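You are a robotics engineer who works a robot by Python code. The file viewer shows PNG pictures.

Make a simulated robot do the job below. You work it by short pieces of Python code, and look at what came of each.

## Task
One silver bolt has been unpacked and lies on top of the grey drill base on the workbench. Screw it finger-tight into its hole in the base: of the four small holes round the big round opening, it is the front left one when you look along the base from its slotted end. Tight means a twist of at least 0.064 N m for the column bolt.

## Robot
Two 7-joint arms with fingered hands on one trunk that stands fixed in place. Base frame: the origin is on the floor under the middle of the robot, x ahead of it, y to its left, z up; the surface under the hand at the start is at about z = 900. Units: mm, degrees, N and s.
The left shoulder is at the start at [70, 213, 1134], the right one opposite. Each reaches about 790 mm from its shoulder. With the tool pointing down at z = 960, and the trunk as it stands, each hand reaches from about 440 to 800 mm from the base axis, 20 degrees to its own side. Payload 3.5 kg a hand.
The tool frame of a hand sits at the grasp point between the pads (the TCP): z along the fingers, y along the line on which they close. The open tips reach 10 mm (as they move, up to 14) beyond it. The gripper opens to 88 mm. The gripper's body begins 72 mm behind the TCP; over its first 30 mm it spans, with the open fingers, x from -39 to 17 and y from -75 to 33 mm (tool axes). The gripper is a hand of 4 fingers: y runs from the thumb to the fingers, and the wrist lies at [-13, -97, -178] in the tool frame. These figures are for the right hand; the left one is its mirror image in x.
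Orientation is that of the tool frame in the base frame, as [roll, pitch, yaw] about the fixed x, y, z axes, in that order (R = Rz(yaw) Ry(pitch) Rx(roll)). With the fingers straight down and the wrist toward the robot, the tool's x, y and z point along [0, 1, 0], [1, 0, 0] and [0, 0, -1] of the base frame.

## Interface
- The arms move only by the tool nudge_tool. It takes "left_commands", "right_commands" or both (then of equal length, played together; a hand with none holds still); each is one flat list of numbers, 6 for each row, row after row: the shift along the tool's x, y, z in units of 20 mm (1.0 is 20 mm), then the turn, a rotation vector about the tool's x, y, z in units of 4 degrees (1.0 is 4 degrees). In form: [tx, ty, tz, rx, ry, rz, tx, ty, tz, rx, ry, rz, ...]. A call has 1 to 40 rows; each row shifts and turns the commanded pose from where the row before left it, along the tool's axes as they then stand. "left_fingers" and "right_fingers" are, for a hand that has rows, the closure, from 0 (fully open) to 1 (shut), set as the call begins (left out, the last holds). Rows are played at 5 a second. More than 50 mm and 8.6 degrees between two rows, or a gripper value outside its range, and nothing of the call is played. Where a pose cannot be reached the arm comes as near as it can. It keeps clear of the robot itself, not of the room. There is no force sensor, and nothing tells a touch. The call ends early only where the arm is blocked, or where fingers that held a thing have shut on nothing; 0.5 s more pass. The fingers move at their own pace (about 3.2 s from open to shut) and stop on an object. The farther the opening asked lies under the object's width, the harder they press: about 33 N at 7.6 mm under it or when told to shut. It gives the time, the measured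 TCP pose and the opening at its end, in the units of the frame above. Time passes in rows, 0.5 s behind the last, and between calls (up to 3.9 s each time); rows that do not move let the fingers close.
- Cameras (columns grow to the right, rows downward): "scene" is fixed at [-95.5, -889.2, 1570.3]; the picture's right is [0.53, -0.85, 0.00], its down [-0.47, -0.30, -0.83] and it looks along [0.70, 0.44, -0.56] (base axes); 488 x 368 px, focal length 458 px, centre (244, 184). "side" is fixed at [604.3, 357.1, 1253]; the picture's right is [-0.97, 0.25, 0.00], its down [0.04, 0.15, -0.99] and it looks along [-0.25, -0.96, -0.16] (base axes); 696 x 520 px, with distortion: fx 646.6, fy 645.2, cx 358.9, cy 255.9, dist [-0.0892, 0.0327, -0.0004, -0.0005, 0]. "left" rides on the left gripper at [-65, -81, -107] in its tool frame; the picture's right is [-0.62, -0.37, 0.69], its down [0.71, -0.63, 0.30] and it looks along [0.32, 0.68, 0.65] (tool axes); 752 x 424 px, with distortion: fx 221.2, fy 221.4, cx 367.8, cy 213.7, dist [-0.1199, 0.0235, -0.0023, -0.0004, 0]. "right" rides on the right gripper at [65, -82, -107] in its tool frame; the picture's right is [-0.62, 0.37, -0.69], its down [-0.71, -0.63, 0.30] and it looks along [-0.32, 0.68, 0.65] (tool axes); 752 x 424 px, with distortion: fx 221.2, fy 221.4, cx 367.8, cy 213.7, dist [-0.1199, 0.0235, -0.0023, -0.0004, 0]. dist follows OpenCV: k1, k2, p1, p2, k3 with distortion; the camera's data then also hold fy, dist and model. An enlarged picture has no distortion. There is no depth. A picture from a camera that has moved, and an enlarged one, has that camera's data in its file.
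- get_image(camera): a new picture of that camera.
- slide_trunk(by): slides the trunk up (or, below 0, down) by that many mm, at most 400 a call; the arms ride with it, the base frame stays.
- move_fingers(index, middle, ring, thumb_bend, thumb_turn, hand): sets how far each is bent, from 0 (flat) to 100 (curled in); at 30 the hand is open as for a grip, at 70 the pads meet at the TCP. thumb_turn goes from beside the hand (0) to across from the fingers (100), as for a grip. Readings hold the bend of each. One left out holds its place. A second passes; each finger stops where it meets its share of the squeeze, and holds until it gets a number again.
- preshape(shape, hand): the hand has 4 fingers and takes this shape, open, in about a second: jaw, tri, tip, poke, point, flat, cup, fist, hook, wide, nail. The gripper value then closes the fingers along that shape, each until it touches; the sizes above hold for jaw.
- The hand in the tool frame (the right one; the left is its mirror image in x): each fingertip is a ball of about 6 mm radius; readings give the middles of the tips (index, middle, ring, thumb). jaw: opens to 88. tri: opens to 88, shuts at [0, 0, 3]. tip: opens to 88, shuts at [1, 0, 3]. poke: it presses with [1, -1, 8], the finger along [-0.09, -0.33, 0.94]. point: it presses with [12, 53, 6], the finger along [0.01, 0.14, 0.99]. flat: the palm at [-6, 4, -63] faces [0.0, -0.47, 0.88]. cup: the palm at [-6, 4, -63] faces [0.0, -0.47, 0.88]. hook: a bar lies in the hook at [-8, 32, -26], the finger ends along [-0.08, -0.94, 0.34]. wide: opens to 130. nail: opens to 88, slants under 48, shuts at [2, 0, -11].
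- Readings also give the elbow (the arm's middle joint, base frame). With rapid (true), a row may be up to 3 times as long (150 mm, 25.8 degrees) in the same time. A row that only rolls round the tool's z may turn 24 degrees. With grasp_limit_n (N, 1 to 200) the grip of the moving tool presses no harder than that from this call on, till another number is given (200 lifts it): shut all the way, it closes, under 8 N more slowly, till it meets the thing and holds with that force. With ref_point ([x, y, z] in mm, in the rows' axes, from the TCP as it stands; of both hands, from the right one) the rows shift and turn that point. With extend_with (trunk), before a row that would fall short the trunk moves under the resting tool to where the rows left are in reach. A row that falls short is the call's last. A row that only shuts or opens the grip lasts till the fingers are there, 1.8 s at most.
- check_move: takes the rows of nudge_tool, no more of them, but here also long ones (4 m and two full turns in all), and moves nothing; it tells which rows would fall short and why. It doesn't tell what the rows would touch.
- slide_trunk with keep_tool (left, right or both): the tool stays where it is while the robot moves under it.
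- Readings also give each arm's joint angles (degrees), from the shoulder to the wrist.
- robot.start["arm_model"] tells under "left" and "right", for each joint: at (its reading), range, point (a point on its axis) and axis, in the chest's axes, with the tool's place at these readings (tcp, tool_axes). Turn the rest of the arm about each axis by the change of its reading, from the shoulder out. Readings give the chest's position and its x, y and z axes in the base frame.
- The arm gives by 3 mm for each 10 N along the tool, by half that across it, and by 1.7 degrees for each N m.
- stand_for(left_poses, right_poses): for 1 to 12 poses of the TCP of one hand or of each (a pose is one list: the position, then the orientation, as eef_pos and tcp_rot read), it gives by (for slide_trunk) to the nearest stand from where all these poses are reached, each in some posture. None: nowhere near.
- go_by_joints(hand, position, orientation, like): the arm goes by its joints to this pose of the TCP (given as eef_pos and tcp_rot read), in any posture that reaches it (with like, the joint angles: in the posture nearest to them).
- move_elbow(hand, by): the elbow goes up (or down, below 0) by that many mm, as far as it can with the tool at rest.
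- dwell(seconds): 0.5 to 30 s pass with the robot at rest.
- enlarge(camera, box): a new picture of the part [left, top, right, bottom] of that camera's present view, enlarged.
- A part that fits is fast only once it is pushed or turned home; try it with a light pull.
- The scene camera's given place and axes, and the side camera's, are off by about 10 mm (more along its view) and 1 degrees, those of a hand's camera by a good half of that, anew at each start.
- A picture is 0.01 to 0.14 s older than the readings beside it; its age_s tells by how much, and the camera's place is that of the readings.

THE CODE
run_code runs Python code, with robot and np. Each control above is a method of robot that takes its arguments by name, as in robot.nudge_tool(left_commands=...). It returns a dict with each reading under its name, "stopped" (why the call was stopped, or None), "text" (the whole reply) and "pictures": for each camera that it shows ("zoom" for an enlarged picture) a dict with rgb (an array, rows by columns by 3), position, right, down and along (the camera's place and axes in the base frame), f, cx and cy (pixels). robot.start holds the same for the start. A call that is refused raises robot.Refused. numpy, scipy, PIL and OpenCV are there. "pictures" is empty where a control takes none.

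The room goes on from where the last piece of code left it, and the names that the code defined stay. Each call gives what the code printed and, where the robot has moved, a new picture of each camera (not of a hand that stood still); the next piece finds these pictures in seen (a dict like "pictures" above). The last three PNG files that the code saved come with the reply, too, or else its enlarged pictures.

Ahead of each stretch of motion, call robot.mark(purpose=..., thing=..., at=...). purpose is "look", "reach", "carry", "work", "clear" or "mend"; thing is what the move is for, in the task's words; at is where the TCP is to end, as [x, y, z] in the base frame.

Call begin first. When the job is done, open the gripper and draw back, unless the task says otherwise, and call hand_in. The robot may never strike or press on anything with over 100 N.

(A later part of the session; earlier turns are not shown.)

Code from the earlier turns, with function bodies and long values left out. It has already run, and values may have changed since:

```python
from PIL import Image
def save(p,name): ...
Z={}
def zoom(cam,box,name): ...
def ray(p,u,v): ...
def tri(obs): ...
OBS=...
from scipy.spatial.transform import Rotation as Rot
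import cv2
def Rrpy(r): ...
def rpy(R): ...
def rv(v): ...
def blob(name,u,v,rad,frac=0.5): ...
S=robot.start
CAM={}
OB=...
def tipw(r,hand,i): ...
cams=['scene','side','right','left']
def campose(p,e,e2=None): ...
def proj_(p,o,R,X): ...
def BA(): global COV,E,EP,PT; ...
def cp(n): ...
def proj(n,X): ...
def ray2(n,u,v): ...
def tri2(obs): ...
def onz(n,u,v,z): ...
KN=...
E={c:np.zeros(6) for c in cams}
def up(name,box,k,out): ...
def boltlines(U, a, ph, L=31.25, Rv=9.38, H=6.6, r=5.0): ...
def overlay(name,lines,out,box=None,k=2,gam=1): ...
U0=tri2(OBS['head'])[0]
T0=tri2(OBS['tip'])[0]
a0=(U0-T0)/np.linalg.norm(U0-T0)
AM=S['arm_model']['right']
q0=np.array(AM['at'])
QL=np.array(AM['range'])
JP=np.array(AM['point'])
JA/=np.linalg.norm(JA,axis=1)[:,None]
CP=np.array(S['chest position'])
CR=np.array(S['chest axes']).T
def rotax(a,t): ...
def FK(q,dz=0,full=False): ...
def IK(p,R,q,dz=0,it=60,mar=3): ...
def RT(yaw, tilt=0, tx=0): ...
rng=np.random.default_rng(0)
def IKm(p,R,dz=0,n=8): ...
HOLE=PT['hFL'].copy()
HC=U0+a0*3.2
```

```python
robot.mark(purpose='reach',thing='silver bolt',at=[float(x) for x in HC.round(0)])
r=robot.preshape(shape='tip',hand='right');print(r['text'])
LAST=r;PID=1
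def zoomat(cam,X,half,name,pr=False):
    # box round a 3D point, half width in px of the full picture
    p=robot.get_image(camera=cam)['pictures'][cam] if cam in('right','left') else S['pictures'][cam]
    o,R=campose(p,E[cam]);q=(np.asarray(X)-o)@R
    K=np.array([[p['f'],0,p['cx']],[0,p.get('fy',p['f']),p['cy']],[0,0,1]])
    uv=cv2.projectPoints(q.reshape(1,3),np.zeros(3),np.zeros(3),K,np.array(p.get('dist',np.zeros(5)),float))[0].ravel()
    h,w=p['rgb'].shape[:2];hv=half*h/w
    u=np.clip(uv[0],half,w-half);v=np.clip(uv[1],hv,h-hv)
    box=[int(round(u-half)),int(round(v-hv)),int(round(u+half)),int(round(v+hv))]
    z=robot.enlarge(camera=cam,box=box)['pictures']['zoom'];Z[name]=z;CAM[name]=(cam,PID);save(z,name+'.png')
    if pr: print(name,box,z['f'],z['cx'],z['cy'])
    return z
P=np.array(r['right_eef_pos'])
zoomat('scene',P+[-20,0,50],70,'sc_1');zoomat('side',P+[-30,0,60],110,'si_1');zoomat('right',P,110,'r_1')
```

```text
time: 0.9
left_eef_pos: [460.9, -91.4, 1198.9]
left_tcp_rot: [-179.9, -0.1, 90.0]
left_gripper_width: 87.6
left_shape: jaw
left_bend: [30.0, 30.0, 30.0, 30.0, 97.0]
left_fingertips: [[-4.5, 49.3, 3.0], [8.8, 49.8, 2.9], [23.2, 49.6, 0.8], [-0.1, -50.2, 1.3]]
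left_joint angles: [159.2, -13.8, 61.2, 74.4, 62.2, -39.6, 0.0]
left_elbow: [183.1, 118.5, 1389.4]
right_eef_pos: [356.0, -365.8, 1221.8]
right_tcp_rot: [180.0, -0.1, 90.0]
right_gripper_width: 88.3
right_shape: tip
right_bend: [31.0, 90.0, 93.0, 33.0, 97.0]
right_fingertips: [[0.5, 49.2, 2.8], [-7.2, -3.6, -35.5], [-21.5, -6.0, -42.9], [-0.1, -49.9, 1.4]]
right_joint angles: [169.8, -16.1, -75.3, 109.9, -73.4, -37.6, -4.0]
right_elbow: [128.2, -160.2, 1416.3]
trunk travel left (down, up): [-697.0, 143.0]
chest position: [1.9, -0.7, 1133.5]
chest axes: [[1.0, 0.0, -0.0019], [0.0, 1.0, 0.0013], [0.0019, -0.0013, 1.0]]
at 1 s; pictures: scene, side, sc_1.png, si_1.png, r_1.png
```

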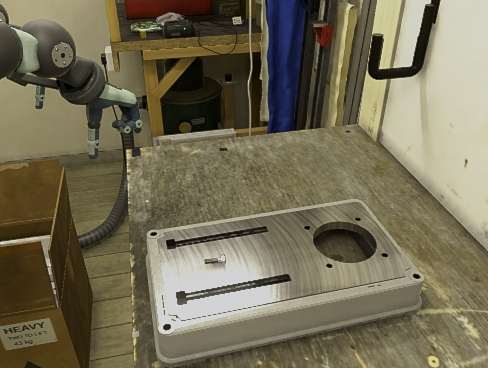

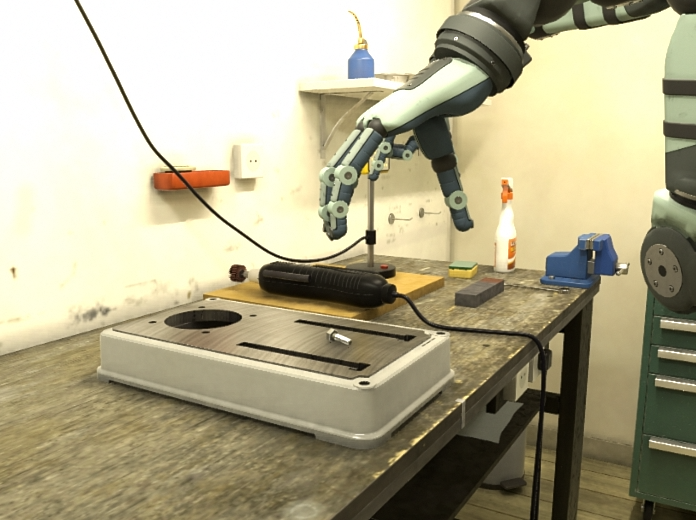

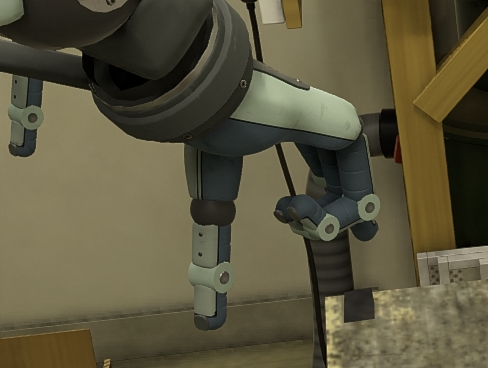

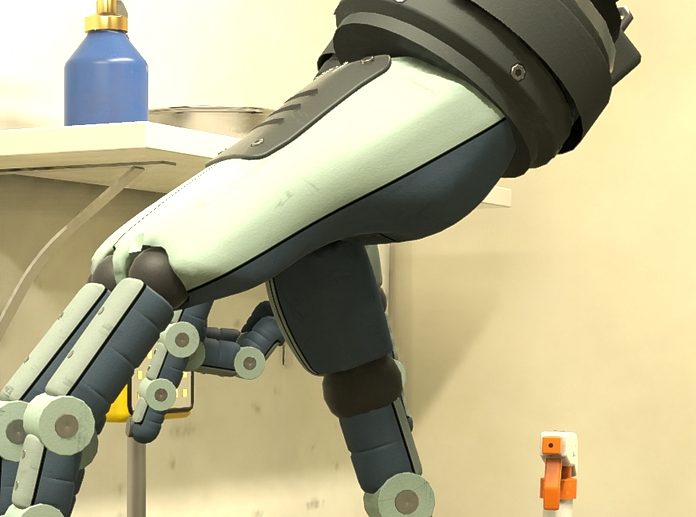

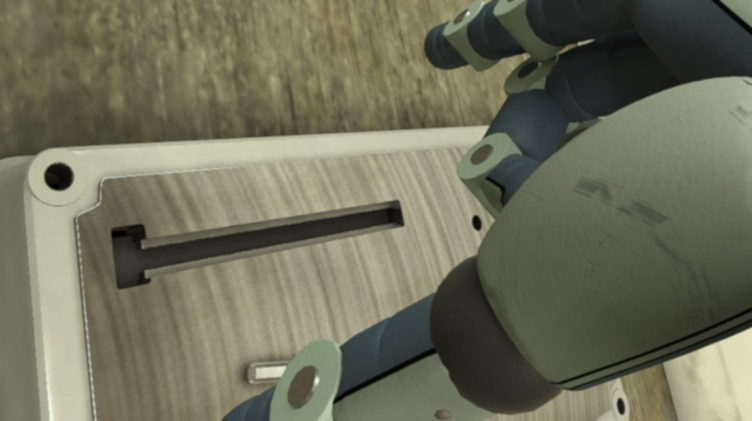

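```python
def pose(r=None):
    r=r or LAST; return np.array(r['right_eef_pos'],float),Rrpy(r['right_tcp_rot'])
P,R=pose()
def ontoolx(n,u,v,x,r=None):
    P,R=pose(r);o,d=ray2(n,u,v);o=(o-P)@R;d=d@R;return (o+d*(x-o[0])/d[0]).round(1)
for x in(-31,-35,-38): print(ontoolx('sc_1',369,207,x),ontoolx('sc_1',331,229,x))
print('mid DIP',ontoolx('si_1',250,362,-2),'idx',ontoolx('si_1',161,394,10),ontoolx('si_1',182,339,13))
def rows_between(P0,R0,way):
    # way: list of (P,R) -> flat rows
    out=[]
    for P1,R1 in way:
        out+=list(((P1-P0)@R0)/20)+list(np.degrees(Rot.from_matrix(R0.T@R1).as_rotvec())/4);P0,R0=P1,R1
    return [float(x) for x in out]
def slerp(R0,R1,s): return R0@Rot.from_rotvec(s*Rot.from_matrix(R0.T@R1).as_rotvec()).as_matrix()
def line(P0,R0,P1,R1,n,ease=True):
    ss=np.arange(1,n+1)/n
    if ease: ss=0.5*ss+0.5*(3*ss**2-2*ss**3)
    return [(P0+(P1-P0)*s,slerp(R0,R1,s)) for s in ss]
Rg=RT(124.3,-33)
way=[(HC+[0,0,45],Rg),(HC,Rg),(HC+[0,0,60],Rg),(HOLE+[0,0,60],RT(150,50)),(HOLE+[0,0,20],RT(150,50))]+[(HOLE+[0,0,20],RT(y,50)) for y in range(140,30,-10)]
c=robot.check_move(right_commands=rows_between(P,R,way));print(c['text'])
```

```text
[-31.   23.  -28.8] [-31.   -1.7 -28.3]
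[-35.   19.1 -31.5] [-35.   -5.4 -30.9]
[-38.   16.3 -33.4] [-38.   -8.1 -32.9]
mid DIP [ -2.    6.3 -22.6] idx [ 10.   44.5 -11.2] [ 13.   37.5 -31.1]
right hand would fall short: row 4, 5, 6, 7, 16 (row 4: the arm would meet the robot's body; short by 187.0 mm and 81.0 degrees; no clear posture reaches the last pose from here; it does with the tool turned by [3.0, -25.0, 16.0] degrees about the base axes; with extend_with the robot looks for a place from which the rows are in reach)
right fingertips at the last pose, as now bent (base frame): [[626.0, -648.0, 999.0], [610.0, -594.0, 1028.0], [606.0, -593.0, 1044.0], [562.0, -572.0, 1000.0]]
at 1 s; pictures: scene, side
```

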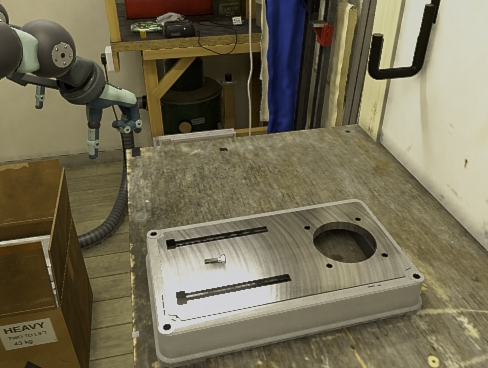

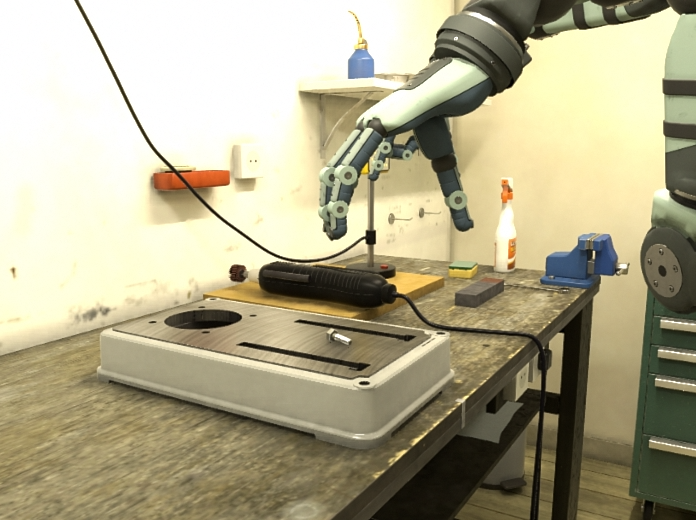

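```python
Rg=RT(124.3,-40)
def chk(way,pr=True):
    P,R=pose();c=robot.check_move(right_commands=rows_between(P,R,way));t=c['text'].split('\n')[0]
    if pr: print(t)
    return c
pre=[(HC+[0,0,45],Rg),(HC,Rg),(HC+[0,0,50],Rg)]
c=chk(pre);print(c.keys(),c['text'])
for y0 in (150,140,130,120,100,80):
    print(y0);chk(pre+[(HOLE+[0,0,55],RT(y0,43.4)),(HOLE+[0,0,20],RT(y0,43.4))]+[(HOLE+[0,0,20],RT(y,43.4)) for y in range(y0-10,30,-10)])
def sim(way,q,P,R,pr=True,dz=0):
    for P1,R1 in way:
        n=int(max(np.linalg.norm(P1-P)/20,np.degrees(Rot.from_matrix(R.T@R1).magnitude())/5,1))+1
        em=0
        for p_,R_ in line(P,R,P1,R1,n,False): q,e=IK(p_,R_,q,dz);em=max(em,e)
        P,R=P1,R1
        if pr: print(q.round(0),round(em,1),'elbow',FK(q,dz,True)[2][3].round(0))
    return q
P,R=pose()
sim(pre+[(HOLE+[0,0,55],RT(150,43.4))]+[(HOLE+[0,0,20],RT(y,43.4)) for y in range(150,30,-20)],q0,P,R)
```

```text
right hand would fall short: row 1, 2 (row 1: the arm would meet the robot's body; short by 11.0 mm and 2.0 degrees; no clear posture reaches the last pose from here; it does with the tool turned by [-4.0, -13.0, -7.0] degrees about the base axes; with extend_with the robot looks for a place from which the rows are in reach)
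dict_keys(['stopped', 'text', 'right hand would fall short', 'right fingertips at the last pose, as now bent (base frame)', 'pictures']) right hand would fall short: row 1, 2 (row 1: the arm would meet the robot's body; short by 11.0 mm and 2.0 degrees; no clear posture reaches the last pose from here; it does with the tool turned by [-4.0, -13.0, -7.0] degrees about the base axes; with extend_with the robot looks for a place from which the rows are in reach)
right fingertips at the last pose, as now bent (base frame): [[458.0, -493.0, 1038.0], [432.0, -547.0, 1061.0], [438.0, -562.0, 1058.0], [377.0, -550.0, 1038.0]]
150
right hand would fall short: row 1, 2, 4, 5, 6, 7, 8, 9, 16 (row 1: the arm would meet the robot's body; short by 11.0 mm and 2.0 degrees; no clear posture reaches the last pose from here; it does with the tool turned by [2.0, -26.0, 15.0] degrees about the base axes; with extend_with the robot looks for a place from which the rows are in reach)
140
right hand would fall short: row 1, 2, 4, 5, 6, 7, 8, 15 (row 1: the arm would meet the robot's body; short by 11.0 mm and 2.0 degrees; no clear posture reaches the last pose from here; it does with the tool turned by [2.0, -26.0, 15.0] degrees about the base axes; with extend_with the robot looks for a place from which the rows are in reach)
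130
right hand would fall short: row 1, 2, 4, 5, 6, 7, 14 (row 1: the arm would meet the robot's body; short by 11.0 mm and 2.0 degrees; no clear posture reaches the last pose from here; it does with the tool turned by [2.0, -26.0, 15.0] degrees about the base axes; with extend_with the robot looks for a place from which the rows are in reach)
120
right hand would fall short: row 1, 2, 4, 5, 6, 13 (row 1: the arm would meet the robot's body; short by 11.0 mm and 2.0 degrees; no clear posture reaches the last pose from here; it does with the tool turned by [2.0, -26.0, 15.0] degrees about the base axes; with extend_with the robot looks for a place from which the rows are in reach)
100
right hand would fall short: row 1, 2, 4, 5, 6, 7, 8, 9, 10, 11 (row 1: the arm would meet the robot's body; short by 11.0 mm and 2.0 degrees; no clear posture reaches the last pose from here; it does with the tool turned by [2.0, -26.0, 15.0] degrees about the base axes; with extend_with the robot looks for a place from which the rows are in reach)
80
right hand would fall short: row 1, 2, 4, 5, 6, 7, 8, 9 (row 1: the arm would meet the robot's body; short by 11.0 mm and 2.0 degrees; no clear posture reaches the last pose from here; it does with the tool turned by [2.0, -26.0, 15.0] degrees about the base axes; with extend_with the robot looks for a place from which the rows are in reach)
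[ 115.   66.   29.   31.  -20. -106.  -40.] 0.0 elbow [ 202. -475. 1169.]
[ 108.   66.   32.   32.  -19. -103.  -45.] 0.0 elbow [ 204. -476. 1151.]
[ 116.   65.   29.   31.  -20. -107.  -39.] 0.0 elbow [ 203. -475. 1171.]
[ 98.  54.  26.   8. -46. -62. -87.] 0.0 elbow [ 253. -445. 1132.]
[ 93.  55.  27.   9. -47. -57. -88.] 0.0 elbow [ 251. -446. 1117.]
[102.  46. -68.   5. -65.  11. -20.] 16.6 elbow [ 254. -443. 1161.]
[103.  38. -85.   5. -59.   7.  10.] 40.4 elbow [ 278. -418. 1178.]
[  99.   28. -115.    5.  -56.    8.   51.] 44.5 elbow [ 313. -373. 1184.]
[  93.   22. -142.    5.  -59.   12.   87.] 36.7 elbow [ 336. -337. 1172.]
[ 97.  20. -72.  15. -32. -51.  43.] 6.6 elbow [ 338. -337. 1156.]
at 1 s; pictures: scene, side
```

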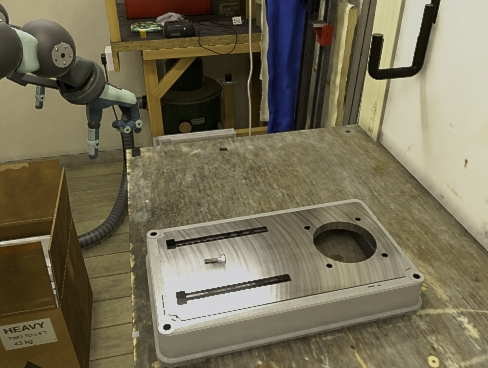

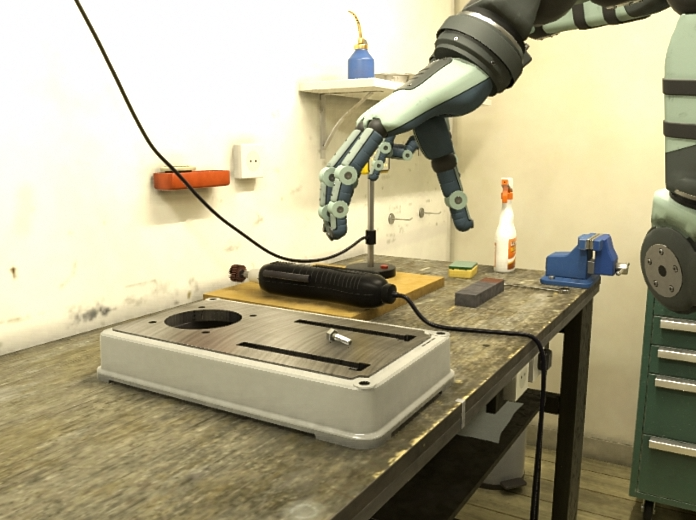

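```python
def manifold(p,R,dz=0,n=60):
    sol=[]
    for k in range(n):
        qq,e=IK(p,R,rng.uniform(QL[:,0],QL[:,1])*[0,0,1,.5,1,.8,.3]+[110,40,0,0,0,0,0],dz,80,1)
        if e<0.2: sol.append(qq)
    sol=np.array(sol)
    if len(sol)==0: return sol
    sol=sol[np.argsort(sol[:,2])];keep=[sol[0]]
    for s_ in sol:
        if min(np.abs(s_-k).max() for k in keep)>14: keep.append(s_)
    return np.array(keep)
np.set_printoptions(suppress=True,linewidth=150)
for t,dz in ((-35,0),(-35,80)):
    print('pick',t,dz);m=manifold(HC,RT(124.3,t),dz)
    for q in m: print(q.round(0),FK(q,dz,True)[2][3].round(0))
for y in (150,120,90,60):
    print('ins',y);m=manifold(HOLE+[0,0,25],RT(y,48))
    for q in m: print(q.round(0),FK(q,0,True)[2][3].round(0))
for t in(-25,-30,-33,-35,-37,-40):
    for dz in (0,60,120):
        print(t,dz,end=' ');chk([(HC+[0,0,35-dz],RT(124.3,t)),(HC-[0,0,dz],RT(124.3,t))])
```

```text
pick -35 0
[127.  65.  11.  44.  -8. -93. -59.] [ 189. -478. 1187.]
[127.  63.  11.  44.  10. -93. -75.] [ 196. -473. 1195.]
[122.  60.  14.  38.  31. -97. -94.] [ 216. -463. 1193.]
[122.  67.  15.  41. -22. -95. -46.] [ 188. -481. 1175.]
[ 112.   54.   15.   26.   47. -106. -112.] [ 246. -447. 1174.]
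[ 103.   68.   37.   31.  -43. -102.  -26.] [ 199. -479. 1141.]
[  93.   66.   51.   24.  -48. -108.  -19.] [ 209. -474. 1124.]
pick -35 80
[105.  66.  26.  40.  -1. -90. -71.] [ 204. -476. 1223.]
[105.  64.  28.  38.  15. -90. -85.] [ 213. -472. 1226.]
[100.  67.  30.  37. -19. -91. -56.] [ 201. -478. 1211.]
[  97.   58.   32.   26.   38.  -97. -106.] [ 241. -454. 1211.]
[ 89.  67.  41.  30. -33. -94. -43.] [ 204. -475. 1190.]
[  75.   63.   60.   18.  -43. -103.  -32.] [ 217. -464. 1160.]
[  68.   56.   72.    3.  -42. -113.  -32.] [ 241. -442. 1136.]
ins 150
[  81.   52. -144.    6.   57.   58.  100.] [ 238. -456. 1130.]
[ -61.  113. -141.   47.   13.  -43. -148.] [ 198. -476. 1179.]
[  77.   28. -119.   46.  -19.   91.   26.] [ 316. -372. 1090.]
[  72.   39. -116.   32.   49.   82.   88.] [ 278. -416. 1079.]
[  74.   28. -115.   48.    1.   92.   44.] [ 313. -372. 1078.]
[  93.   38. -113.   20.  -57.   71.  -12.] [ 286. -414. 1156.]
[  73.   30. -112.   45.   26.   91.   65.] [ 303. -384. 1073.]
[  98.   46. -104.    4.  -57.   57.  -13.] [ 253. -443. 1167.]
[110.  56.  -1.  28. -52. -38. -88.] [ 234. -457. 1164.]
[ 119.   58.    2.   39.  -39.  -40. -103.] [ 222. -461. 1184.]
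[ 98.  56.   8.  14. -58. -41. -80.] [ 240. -454. 1129.]
[ 124.   62.   15.   47.  -15.  -43. -124.] [ 205. -470. 1191.]
[ 89.  55.  23.   5. -57. -50. -80.] [ 247. -448. 1104.]
[ 99.  49.  79.   3.  56. -52. 167.] [ 282. -417. 1163.]
[ 99.  57.  90.  18.  57. -39. 167.] [ 251. -445. 1163.]
ins 120
[  64.   14. -129.   71.  -16.   76.   58.] [ 329. -308. 1025.]
[  77.   12. -120.   65.  -49.   67.   17.] [ 349. -300. 1085.]
[  86.   12. -110.   62.  -57.   57.    0.] [ 352. -301. 1122.]
[ 95.  13. -97.  61. -59.  46. -14.] [ 350. -305. 1159.]
[105.  15. -80.  62. -57.  31. -31.] [ 338. -317. 1202.]
[114.  19. -65.  64. -51.  20. -44.] [ 321. -333. 1234.]
[124.  25. -48.  67. -41.   9. -59.] [ 294. -359. 1262.]
[135.  37. -28.  70. -24.  -1. -81.] [ 250. -400. 1276.]
[ 141.   49.   -9.   72.   -5.   -5. -100.] [ 212. -439. 1262.]
[ 140.   60.    9.   72.   10.   -4. -115.] [ 190. -464. 1234.]
[ 136.   66.   25.   71.   20.   -2. -126.] [ 180. -477. 1210.]
[  88.   74.  102.   67.   41.    9. -151.] [ 177. -488. 1136.]
ins 90
[  68.    9. -140.   65.  -49.   46.   56.] [ 345. -276. 1044.]
[  82.    2. -114.   65.  -47.   29.   31.] [ 363. -247. 1104.]
[100.   0. -83.  69. -34.  13.   5.] [ 361. -242. 1180.]
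[109.   3. -67.  70. -25.   7.  -9.] [ 351. -253. 1218.]
[117.   7. -52.  71. -15.   4. -22.] [ 336. -273. 1248.]
[123.  14. -38.  72.  -3.   2. -35.] [ 318. -301. 1270.]
[129.  23. -22.  72.   9.   3. -51.] [ 295. -337. 1281.]
[132.  32.  -7.  71.  21.   6. -65.] [ 274. -373. 1276.]
[128.  49.  24.  68.  37.  16. -90.] [ 244. -427. 1239.]
[123.  55.  40.  67.  42.  21. -99.] [ 236. -443. 1216.]
[ 105.   62.   77.   65.   48.   33. -117.] [ 228. -461. 1169.]
[  96.   64.   92.   65.   49.   38. -124.] [ 226. -463. 1150.]
ins 60
[  92.   17. -120.   14.  -59.  -14.   75.] [ 344. -322. 1159.]
[  91.   11. -108.   30.  -52.  -18.   60.] [ 355. -293. 1148.]
[ 94.   7. -93.  39. -41. -24.  45.] [ 359. -276. 1155.]
[ 98.   5. -77.  45. -25. -29.  28.] [ 359. -265. 1170.]
[103.   5. -62.  48.  -8. -32.  11.] [ 357. -265. 1187.]
[106.   7. -49.  48.   6. -32.  -2.] [ 353. -272. 1197.]
[108.  11. -36.  46.  21. -30. -16.] [ 349. -284. 1202.]
[109.  15. -22.  42.  34. -27. -30.] [ 346. -299. 1199.]
[107.  19.  -7.  34.  47. -21. -45.] [ 344. -312. 1188.]
[103.  22.   8.  24.  56. -15. -59.] [ 345. -317. 1168.]
[ 95.  20.  12.   7.  58. -20. -67.] [ 350. -309. 1129.]
[  97.   27.   73.    6.   58.   32. -105.] [ 344. -321. 1161.]
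[ 68.  37. 146.  44. -28.  77. 156.] [ 306. -377. 1062.]
-25 0 every row is in reach
-25 60 every row is in reach
-25 120 every row is in reach
-30 0 every row is in reach
-30 60 every row is in reach
-30 120 every row is in reach
-33 0 every row is in reach
-33 60 right hand would fall short: row 2 (row 2: the arm would meet the robot's body; short by 11.0 mm and 0.0 degrees; another posture of the arm reaches the last pose; with extend_with the robot looks for a place from which the rows are in reach)
-33 120 right hand would fall short: row 2 (row 2: the arm would meet the robot's body; short by 34.0 mm and 0.0 degrees; the last pose is in reach with the trunk moved by -50.0 mm; with extend_with the robot looks for a place from which the rows are in reach)
-35 0 right hand would fall short: row 2 (row 2: the arm would meet the robot's body; short by 22.0 mm and 0.0 degrees; the last pose is in reach with the trunk moved by -50.0 mm; with extend_with the robot looks for a place from which the rows are in reach)
-35 60 right hand would fall short: row 1, 2 (row 1: the arm would meet the robot's body; short by 6.0 mm and 1.0 degrees; the last pose is in reach with the trunk moved by -100.0 mm; with extend_with the robot looks for a place from which the rows are in reach)
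-35 120 right hand would fall short: row 1, 2 (row 1: the arm would meet the robot's body; short by 8.0 mm and 1.0 degrees; the last pose is in reach with the trunk moved by -150.0 mm; with extend_with the robot looks for a place from which the rows are in reach)
-37 0 right hand would fall short: row 1 (row 1: the arm would meet the robot's body; short by 7.0 mm and 1.0 degrees; no clear posture reaches the last pose from here; it does with the tool turned by [-4.0, -13.0, -6.0] degrees about the base axes; with extend_with the robot looks for a place from which the rows are in reach)
-37 60 right hand would fall short: row 1, 2 (row 1: the arm would meet the robot's body; short by 10.0 mm and 2.0 degrees; no clear posture reaches the last pose from here; it does with the tool turned by [-4.0, -13.0, -6.0] degrees about the base axes; with extend_with the robot looks for a place from which the rows are in reach)
-37 120 right hand would fall short: row 1, 2 (row 1: the arm would meet the robot's body; short by 14.0 mm and 2.0 degrees; no clear posture reaches the last pose from here; it does with the tool turned by [-4.0, -13.0, -6.0] degrees about the base axes; with extend_with the robot looks for a place from which the rows are in reach)
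-40 0 right hand would fall short: row 1, 2 (row 1: the arm would meet the robot's body; short by 11.0 mm and 2.0 degrees; no clear posture reaches the last pose from here; it does with the tool turned by [-4.0, -13.0, -7.0] degrees about the base axes; with extend_with the robot looks for a place from which the rows are in reach)
-40 60 right hand would fall short: row 1, 2 (row 1: the arm would meet the robot's body; short by 15.0 mm and 3.0 degrees; no clear posture reaches the last pose from here; it does with the tool turned by [-4.0, -13.0, -7.0] degrees about the base axes; with extend_with the robot looks for a place from which the rows are in reach)
-40 120 right hand would fall short: row 1, 2 (row 1: the arm would meet the robot's body; short by 22.0 mm and 3.0 degrees; no clear posture reaches the last pose from here; it does with the tool turned by [-12.0, -8.0, 0.0] degrees about the base axes; with extend_with the robot looks for a place from which the rows are in reach)
at 1 s; pictures: scene, side
```

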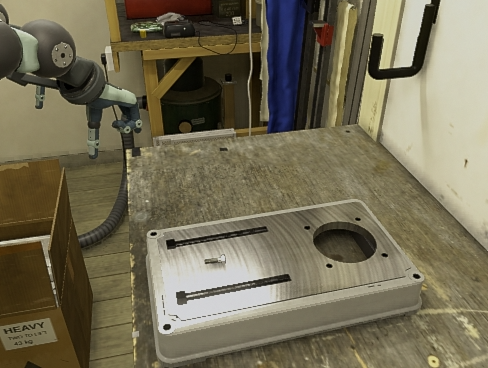

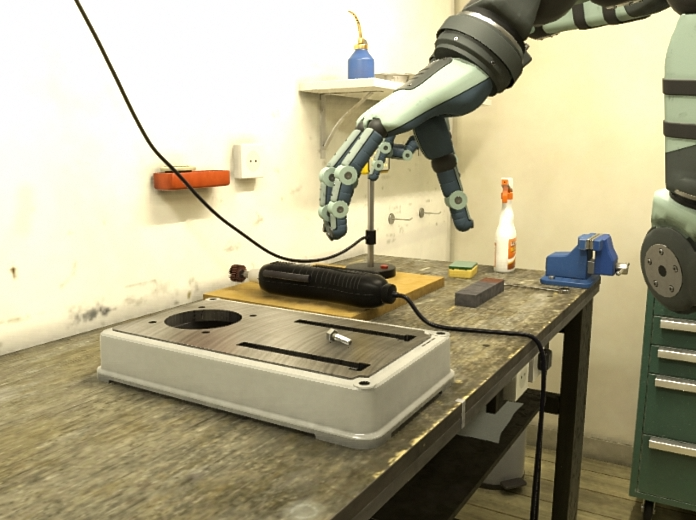

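```python
Rg=RT(124.3,-31);TI=52.4
pre=[(HC+[0,0,40],Rg),(HC,Rg),(HC+[0,0,25],Rg)]
for y0 in (150,140,130,120,100):
    print(y0);chk(pre+[(HOLE+[0,0,50],RT(y0,TI)),(HOLE+[0,0,22],RT(y0,TI))]+[(HOLE+[0,0,22],RT(y,TI)) for y in range(y0-10,40,-10)])
P,R=pose()
way=line(P,R,HC+[0,0,40],Rg,12)
chk(way)
sim(way,q0,P,R)
```

```text
150
every row is in reach
140
every row is in reach
130
every row is in reach
120
every row is in reach
100
every row is in reach
every row is in reach
[167. -12. -77. 108. -76. -36.  -5.] 0.0 elbow [ 145. -176. 1418.]
[165.  -8. -76. 106. -77. -36.  -7.] 0.0 elbow [ 152. -200. 1418.]
[164.  -2. -74. 103. -77. -36.  -9.] 0.0 elbow [ 160. -230. 1416.]
[162.   5. -72.  99. -78. -37. -10.] 0.0 elbow [ 168. -264. 1408.]
[160.  12. -70.  93. -80. -38. -10.] 0.0 elbow [ 176. -302. 1395.]
[158.  21. -66.  86. -81. -41.  -9.] 0.0 elbow [ 181. -342. 1376.]
[156.  31. -60.  77. -81. -47.  -7.] 0.0 elbow [ 180. -383. 1349.]
[154.  41. -50.  66. -81. -55.  -4.] 0.0 elbow [ 176. -424. 1312.]
[150.  54. -33.  55. -79. -70.   1.] 0.0 elbow [ 171. -460. 1261.]
[144.  63. -13.  49. -66. -85.  -6.] 0.0 elbow [ 169. -478. 1221.]
[136.  66.   1.  45. -52. -92. -18.] 0.0 elbow [ 174. -482. 1200.]
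[128.  67.  11.  41. -41. -96. -29.] 0.0 elbow [ 182. -481. 1187.]
at 1 s; pictures: scene, side
```

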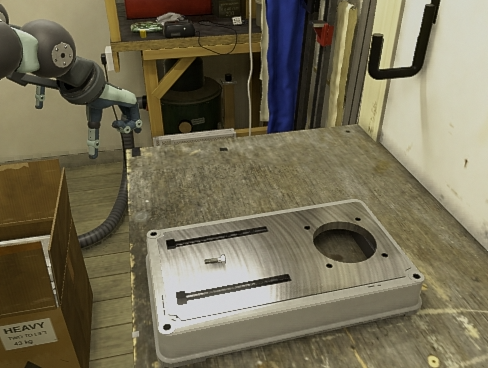

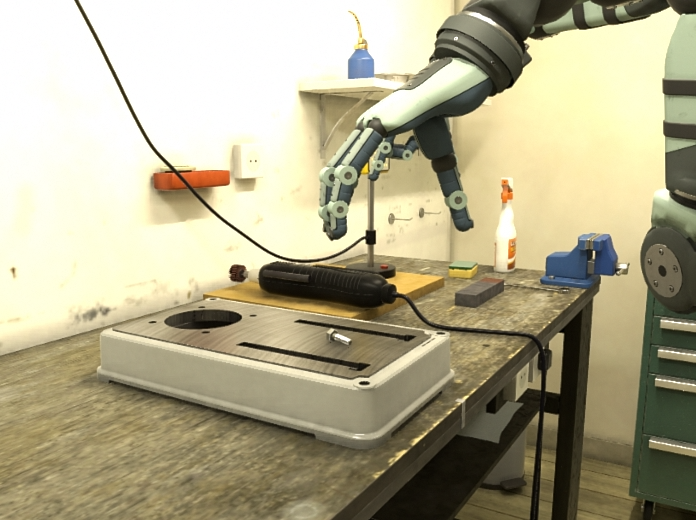

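```python
CMD=list(pose())
LOG=[]
def brief(r):
    print('t',r['time'],'stop',r['stopped'],'pos',r['right_eef_pos'],'rot',r['right_tcp_rot'],'w',r['right_gripper_width'])
    print('  tips',r['right_fingertips'][0],r['right_fingertips'][3],'bend',r['right_bend'],'q',r['right_joint angles'],'chest',r['chest position'])
def go(way,pr=True,**kw):
    global LAST,PID
    r=robot.nudge_tool(right_commands=rows_between(CMD[0],CMD[1],way),**kw)
    CMD[0],CMD[1]=way[-1][0].copy(),way[-1][1].copy();LAST=r;PID+=1
    LOG.append(({k:v for k,v in r.items() if k!='pictures'},CMD[0].copy(),CMD[1].copy()))
    P,R=pose(r)
    if pr:
        brief(r);print('  err',(P-CMD[0]).round(1),np.degrees(Rot.from_matrix(R@CMD[1].T).as_rotvec()).round(2))
    if r['stopped']: print(r['text'])
    return r
PIN=np.array([0.4,0,2.6])
Pg=HC-Rg@PIN
robot.mark(purpose='reach',thing='silver bolt',at=[float(x) for x in Pg.round(0)])
way=line(CMD[0],CMD[1],Pg+[0,0,22],Rg,13)
chk(way)
r=go(way,right_fingers=0.62)
print(r['text'])
zoomat('scene',HC+[0,0,15],35,'sc_2');zoomat('side',HC+[0,0,15],45,'si_2');zoomat('right',HC+[0,0,10],90,'r_2');R2=r
```

```text
every row is in reach
t 4.7 stop None pos [419.1, -523.6, 1011.9] rot [179.9, -30.9, 124.3] w 33.7
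  tips [0.0, 21.5, 3.2] [0.2, -23.6, 1.8] bend [55.0, 93.0, 95.0, 54.0, 100.0] q [131.1, 67.2, 5.8, 43.9, -42.1, -93.1, -29.6] chest [2.1, -4.1, 1134.1]
  err [-2.7  0.2  1.2] [-0.03 -0.13 -0.05]
time: 4.7
left_eef_pos: [460.7, -91.9, 1198.4]
left_tcp_rot: [-179.9, -0.1, 90.0]
left_gripper_width: 87.6
left_shape: jaw
left_bend: [30.0, 30.0, 30.0, 30.0, 97.0]
left_fingertips: [[-4.5, 49.3, 3.0], [8.8, 49.8, 2.9], [23.2, 49.6, 0.8], [-0.1, -50.2, 1.3]]
left_joint angles: [159.2, -13.4, 61.5, 75.0, 62.2, -39.2, 0.3]
left_elbow: [181.6, 117.2, 1388.8]
right_eef_pos: [419.1, -523.6, 1011.9]
right_tcp_rot: [179.9, -30.9, 124.3]
right_gripper_width: 33.7
right_shape: tip
right_bend: [55.0, 93.0, 95.0, 54.0, 100.0]
right_fingertips: [[0.0, 21.5, 3.2], [-7.2, -3.4, -39.0], [-21.8, -6.3, -45.6], [0.2, -23.6, 1.8]]
right_joint angles: [131.1, 67.2, 5.8, 43.9, -42.1, -93.1, -29.6]
right_elbow: [176.5, -484.8, 1186.8]
right joints allow a turn about the tool's z of: [180.0, 0.0]
trunk travel left (down, up): [-697.0, 143.0]
chest position: [2.1, -4.1, 1134.1]
chest axes: [[1.0, 0.0, -0.0023], [0.0, 1.0, 0.0027], [0.0023, -0.0027, 1.0]]
at 5 s; pictures: scene, right, side, sc_2.png, si_2.png, r_2.png
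```

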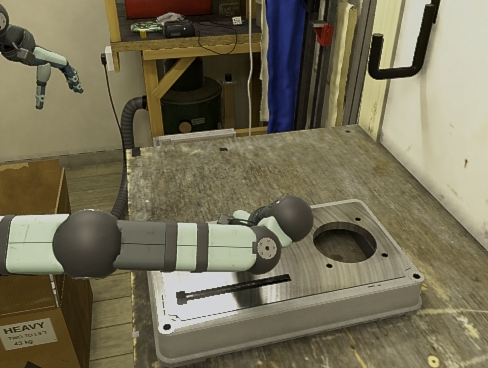

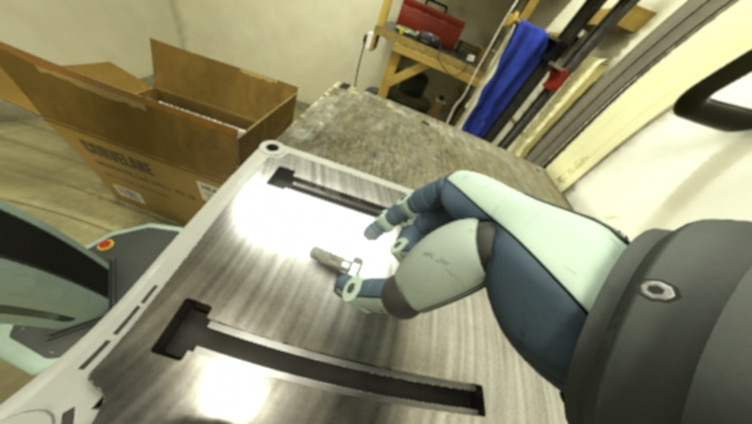

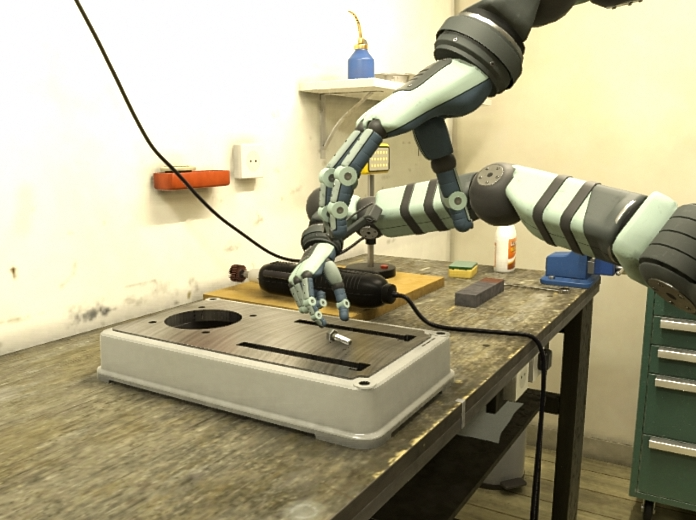

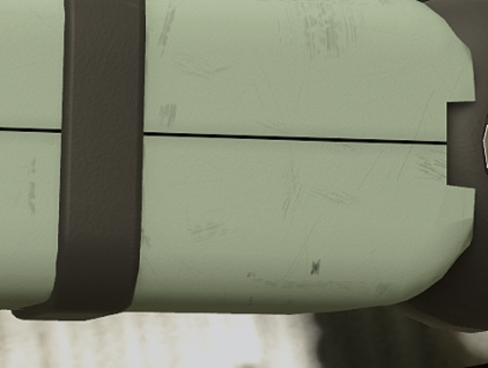

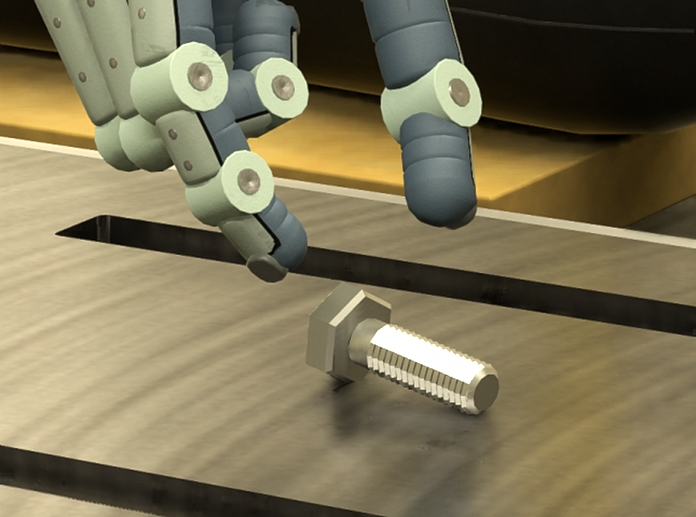

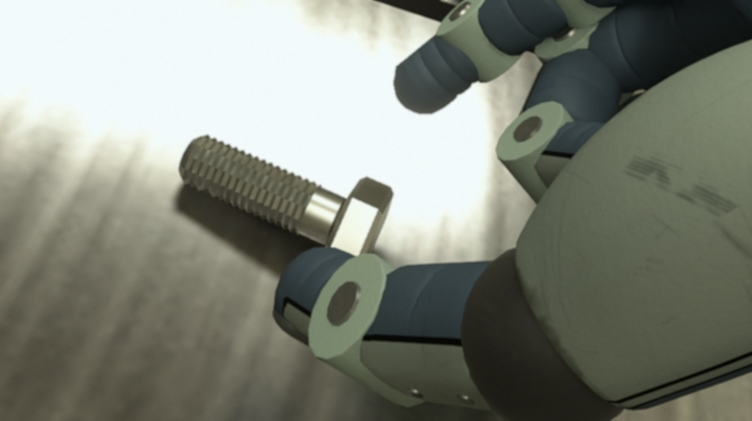

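```python
def ball(name,X,r):
    o,R=cp(name);d=X-o;d/=np.linalg.norm(d);e1=np.cross(d,[0,0,1]);e1/=np.linalg.norm(e1);e2=np.cross(d,e1)
    return np.array([X+r*(np.cos(t)*e1+np.sin(t)*e2) for t in np.linspace(0,2*np.pi,37)])
def tipl(name,r=None): r=r or LAST; return [ball(name,tipw(r,'right',0),6),ball(name,tipw(r,'right',3),6.8)]
BK=dict(L=30.8,Rv=9.81,H=7.6)
U1=U0-a0*1.0
zoomat('right',PT['cFL'],60,'r_2c')
overlay('si_2',boltlines(U1,a0,0,**BK)+tipl('si_2'),'o1.png',(180,120,540,430),3)
overlay('r_2',boltlines(U1,a0,0,**BK)+tipl('r_2'),'o2.png',(150,20,520,380),3)
print(proj('r_2c',PT['cFL']))
```

```text
[396.74985522 222.46271196]
at 5 s; pictures: r_2c.png, o1.png, o2.png
```

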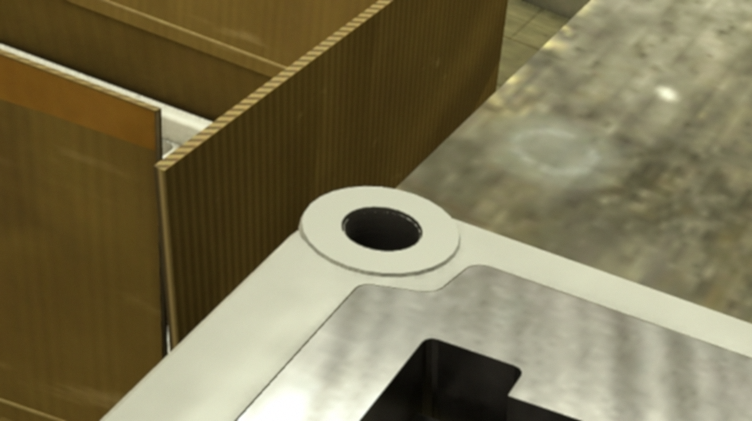

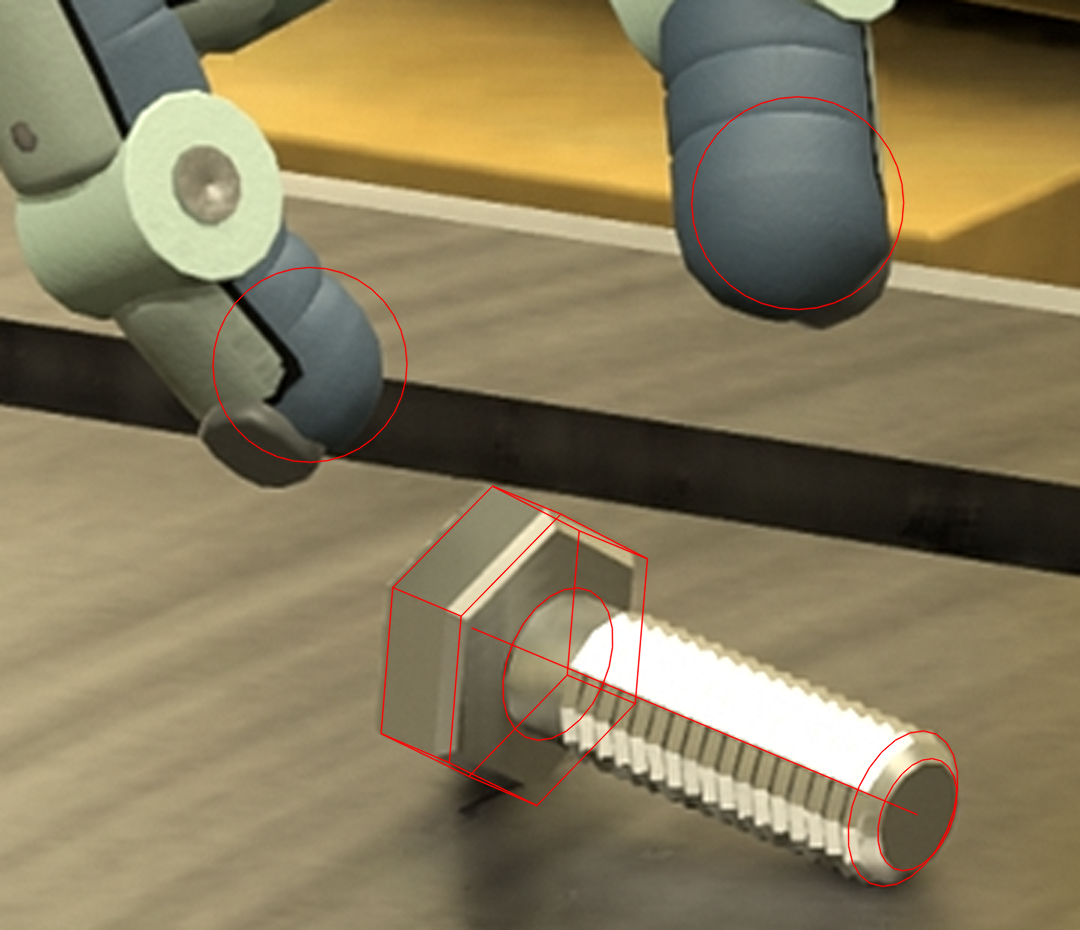

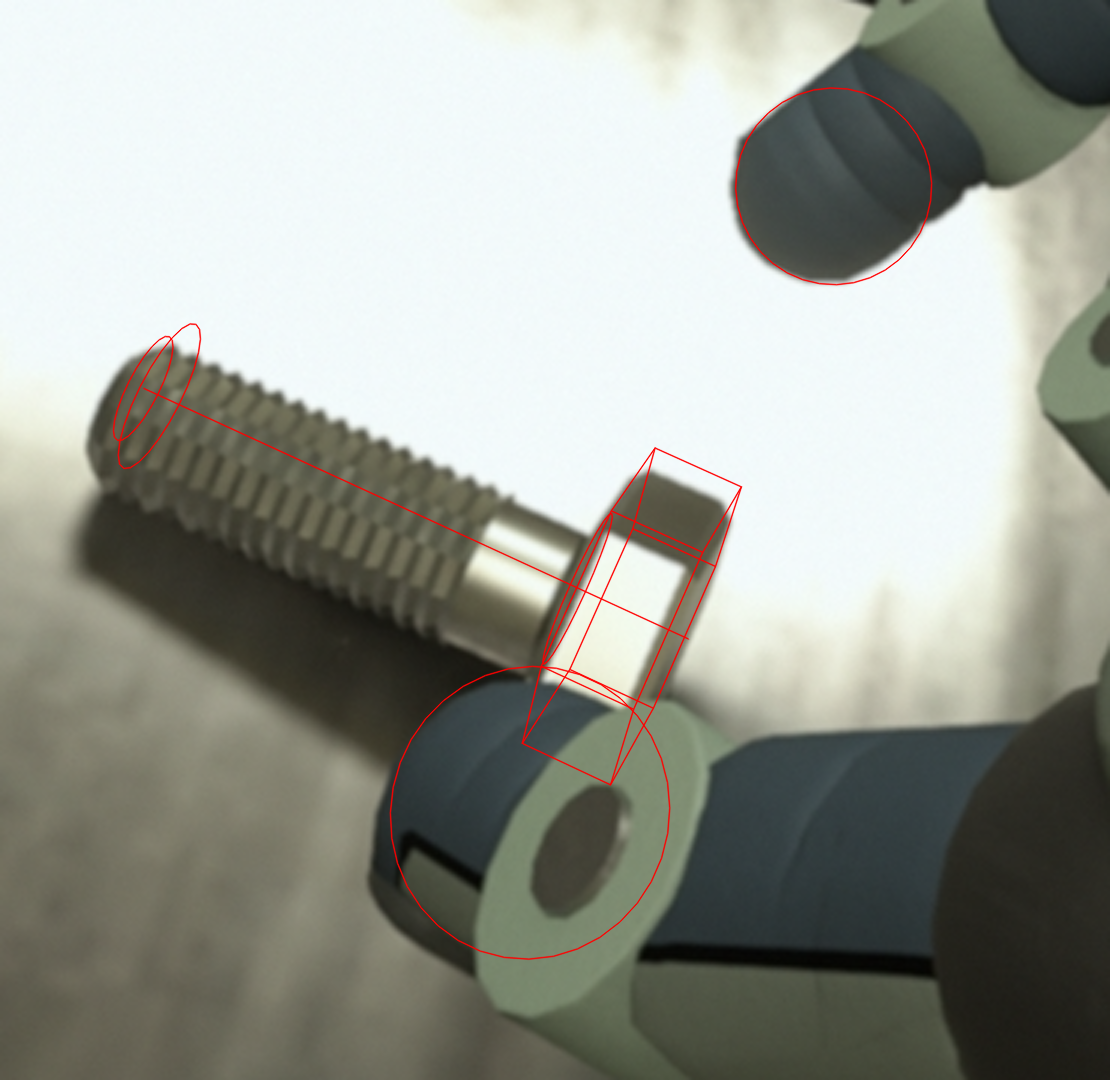

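```python
OB['cFL'].append(('r_2c',381.7,228.7))
OB['v1']=[('si_bolt',277.3,162.5),('sc_bolt',295.6,146),('r_2',353,197)]
OB['v2']=[('si_bolt',248.3,150),('sc_bolt',318.6,143),('r_2',378.7,209.3)]
OB['tip']=[('si_bolt',465,317),('sc_bolt',160,193.2),('r_2',188.3,156.3)]
print(blob('r_1',476.5,223,9),blob('r_1',59,177,22),blob('r_1',620,406,10))
OB['hFL'].append(('r_1',)+blob('r_1',476.5,223,9)[:2]);OB['cFL'].append(('r_1',)+blob('r_1',59,177,22)[:2]);OB['cBR'].append(('r_1',)+blob('r_1',620,406,10)[:2])
KN+=[(tipw(R2,'right',0),[('si_2',276.7,242.7),('r_2',426,81.7)]),(tipw(R2,'right',3),[('si_2',440,191),('r_2',320,293.3)])]
s=BA()
U0=tri2(OBS['head'])[0];T0=PT['tip'];a0=(U0-T0)/np.linalg.norm(U0-T0);print(U0,np.linalg.norm(U0-T0),a0,np.degrees(np.arcsin(a0[2])),np.degrees(np.arctan2(a0[1],a0[0])))
for k in('v1','v2'):
    d=PT[k]-T0;print(k,d@a0,np.linalg.norm(d-a0*(d@a0)))
U1=T0+a0*31.2
BK=dict(L=31.2,Rv=9.81,H=7.2)
overlay('si_2',boltlines(U1,a0,0,**BK)+tipl('si_2'),'o1.png',(180,120,540,430),3)
overlay('r_2',boltlines(U1,a0,0,**BK)+tipl('r_2'),'o2.png',(150,20,520,380),3)
for i,k in((0,-2),(3,-1)): print(tipw(R2,'right',i).round(1),tri2(KN[k][1]))
```

```text
(np.float64(476.86633663366337), np.float64(222.95544554455446), np.int64(101), np.int64(9), np.int64(16)) (np.float64(58.91009463722398), np.float64(176.80283911671924), np.int64(634), np.int64(29), np.int64(28)) (np.float64(620.9787234042553), np.float64(406.32978723404256), np.int64(94), np.int64(8), np.int64(16))
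chi2 46.86626335260132 dof 61 max 2.926490874838929
scene [ 2.38 -7.78 -3.05  0.02  0.1   0.19] [2.12 1.83 2.05 0.12 0.14 0.07]
side [-1.32 -1.05  3.32 -0.43 -0.18 -0.03] [1.4  0.79 1.88 0.05 0.1  0.05]
right [-2.22 -0.45  3.2   0.03  0.97  0.1 ] [0.57 0.66 0.68 0.09 0.09 0.11]
left [-1.09 -3.83  2.18  0.11 -0.08 -0.24] [3.15 1.97 2.73 0.32 0.3  0.29]
hFL [ 596.6 -612.   977.9] [0.7 1.  0.6]
hFR [ 517.9 -694.5  977.9] [0.8 1.  0.6]
hBL [ 678.9 -690.5  977.9] [0.9 1.2 0.6]
hBR [ 600.2 -773.1  977.9] [0.9 1.3 0.6]
cFL [ 417.  -354.4  975.5] [0.4 0.6 0.5]
cFR [ 252.  -527.6  975.6] [0.6 0.8 0.6]
cBR [ 578.7 -839.2  975.6] [1.  1.4 0.6]
v1 [ 418.5 -520.5  996.1] [0.5 0.6 0.5]
v2 [ 421.3 -524.8  996.8] [0.5 0.6 0.5]
tip [ 400.5 -494.7  982.5] [0.5 0.6 0.5]
[ 418.42 -520.85  986.23] 31.950899099148334 [ 0.56186561 -0.81891031  0.11701683] 6.719966390320434 -55.545446766032406
v1 32.89029423700022 9.861237034503002
v2 38.03761981047225 9.89169590742361
[ 436.  -510.1 1009.2] (array([ 436.77, -510.79, 1009.24]), [0.16, 0.16])
[ 399.  -536.  1010.4] (array([ 399.24, -536.54, 1009.84]), [0.29, 0.29])
at 5 s; pictures: o1.png, o2.png
```

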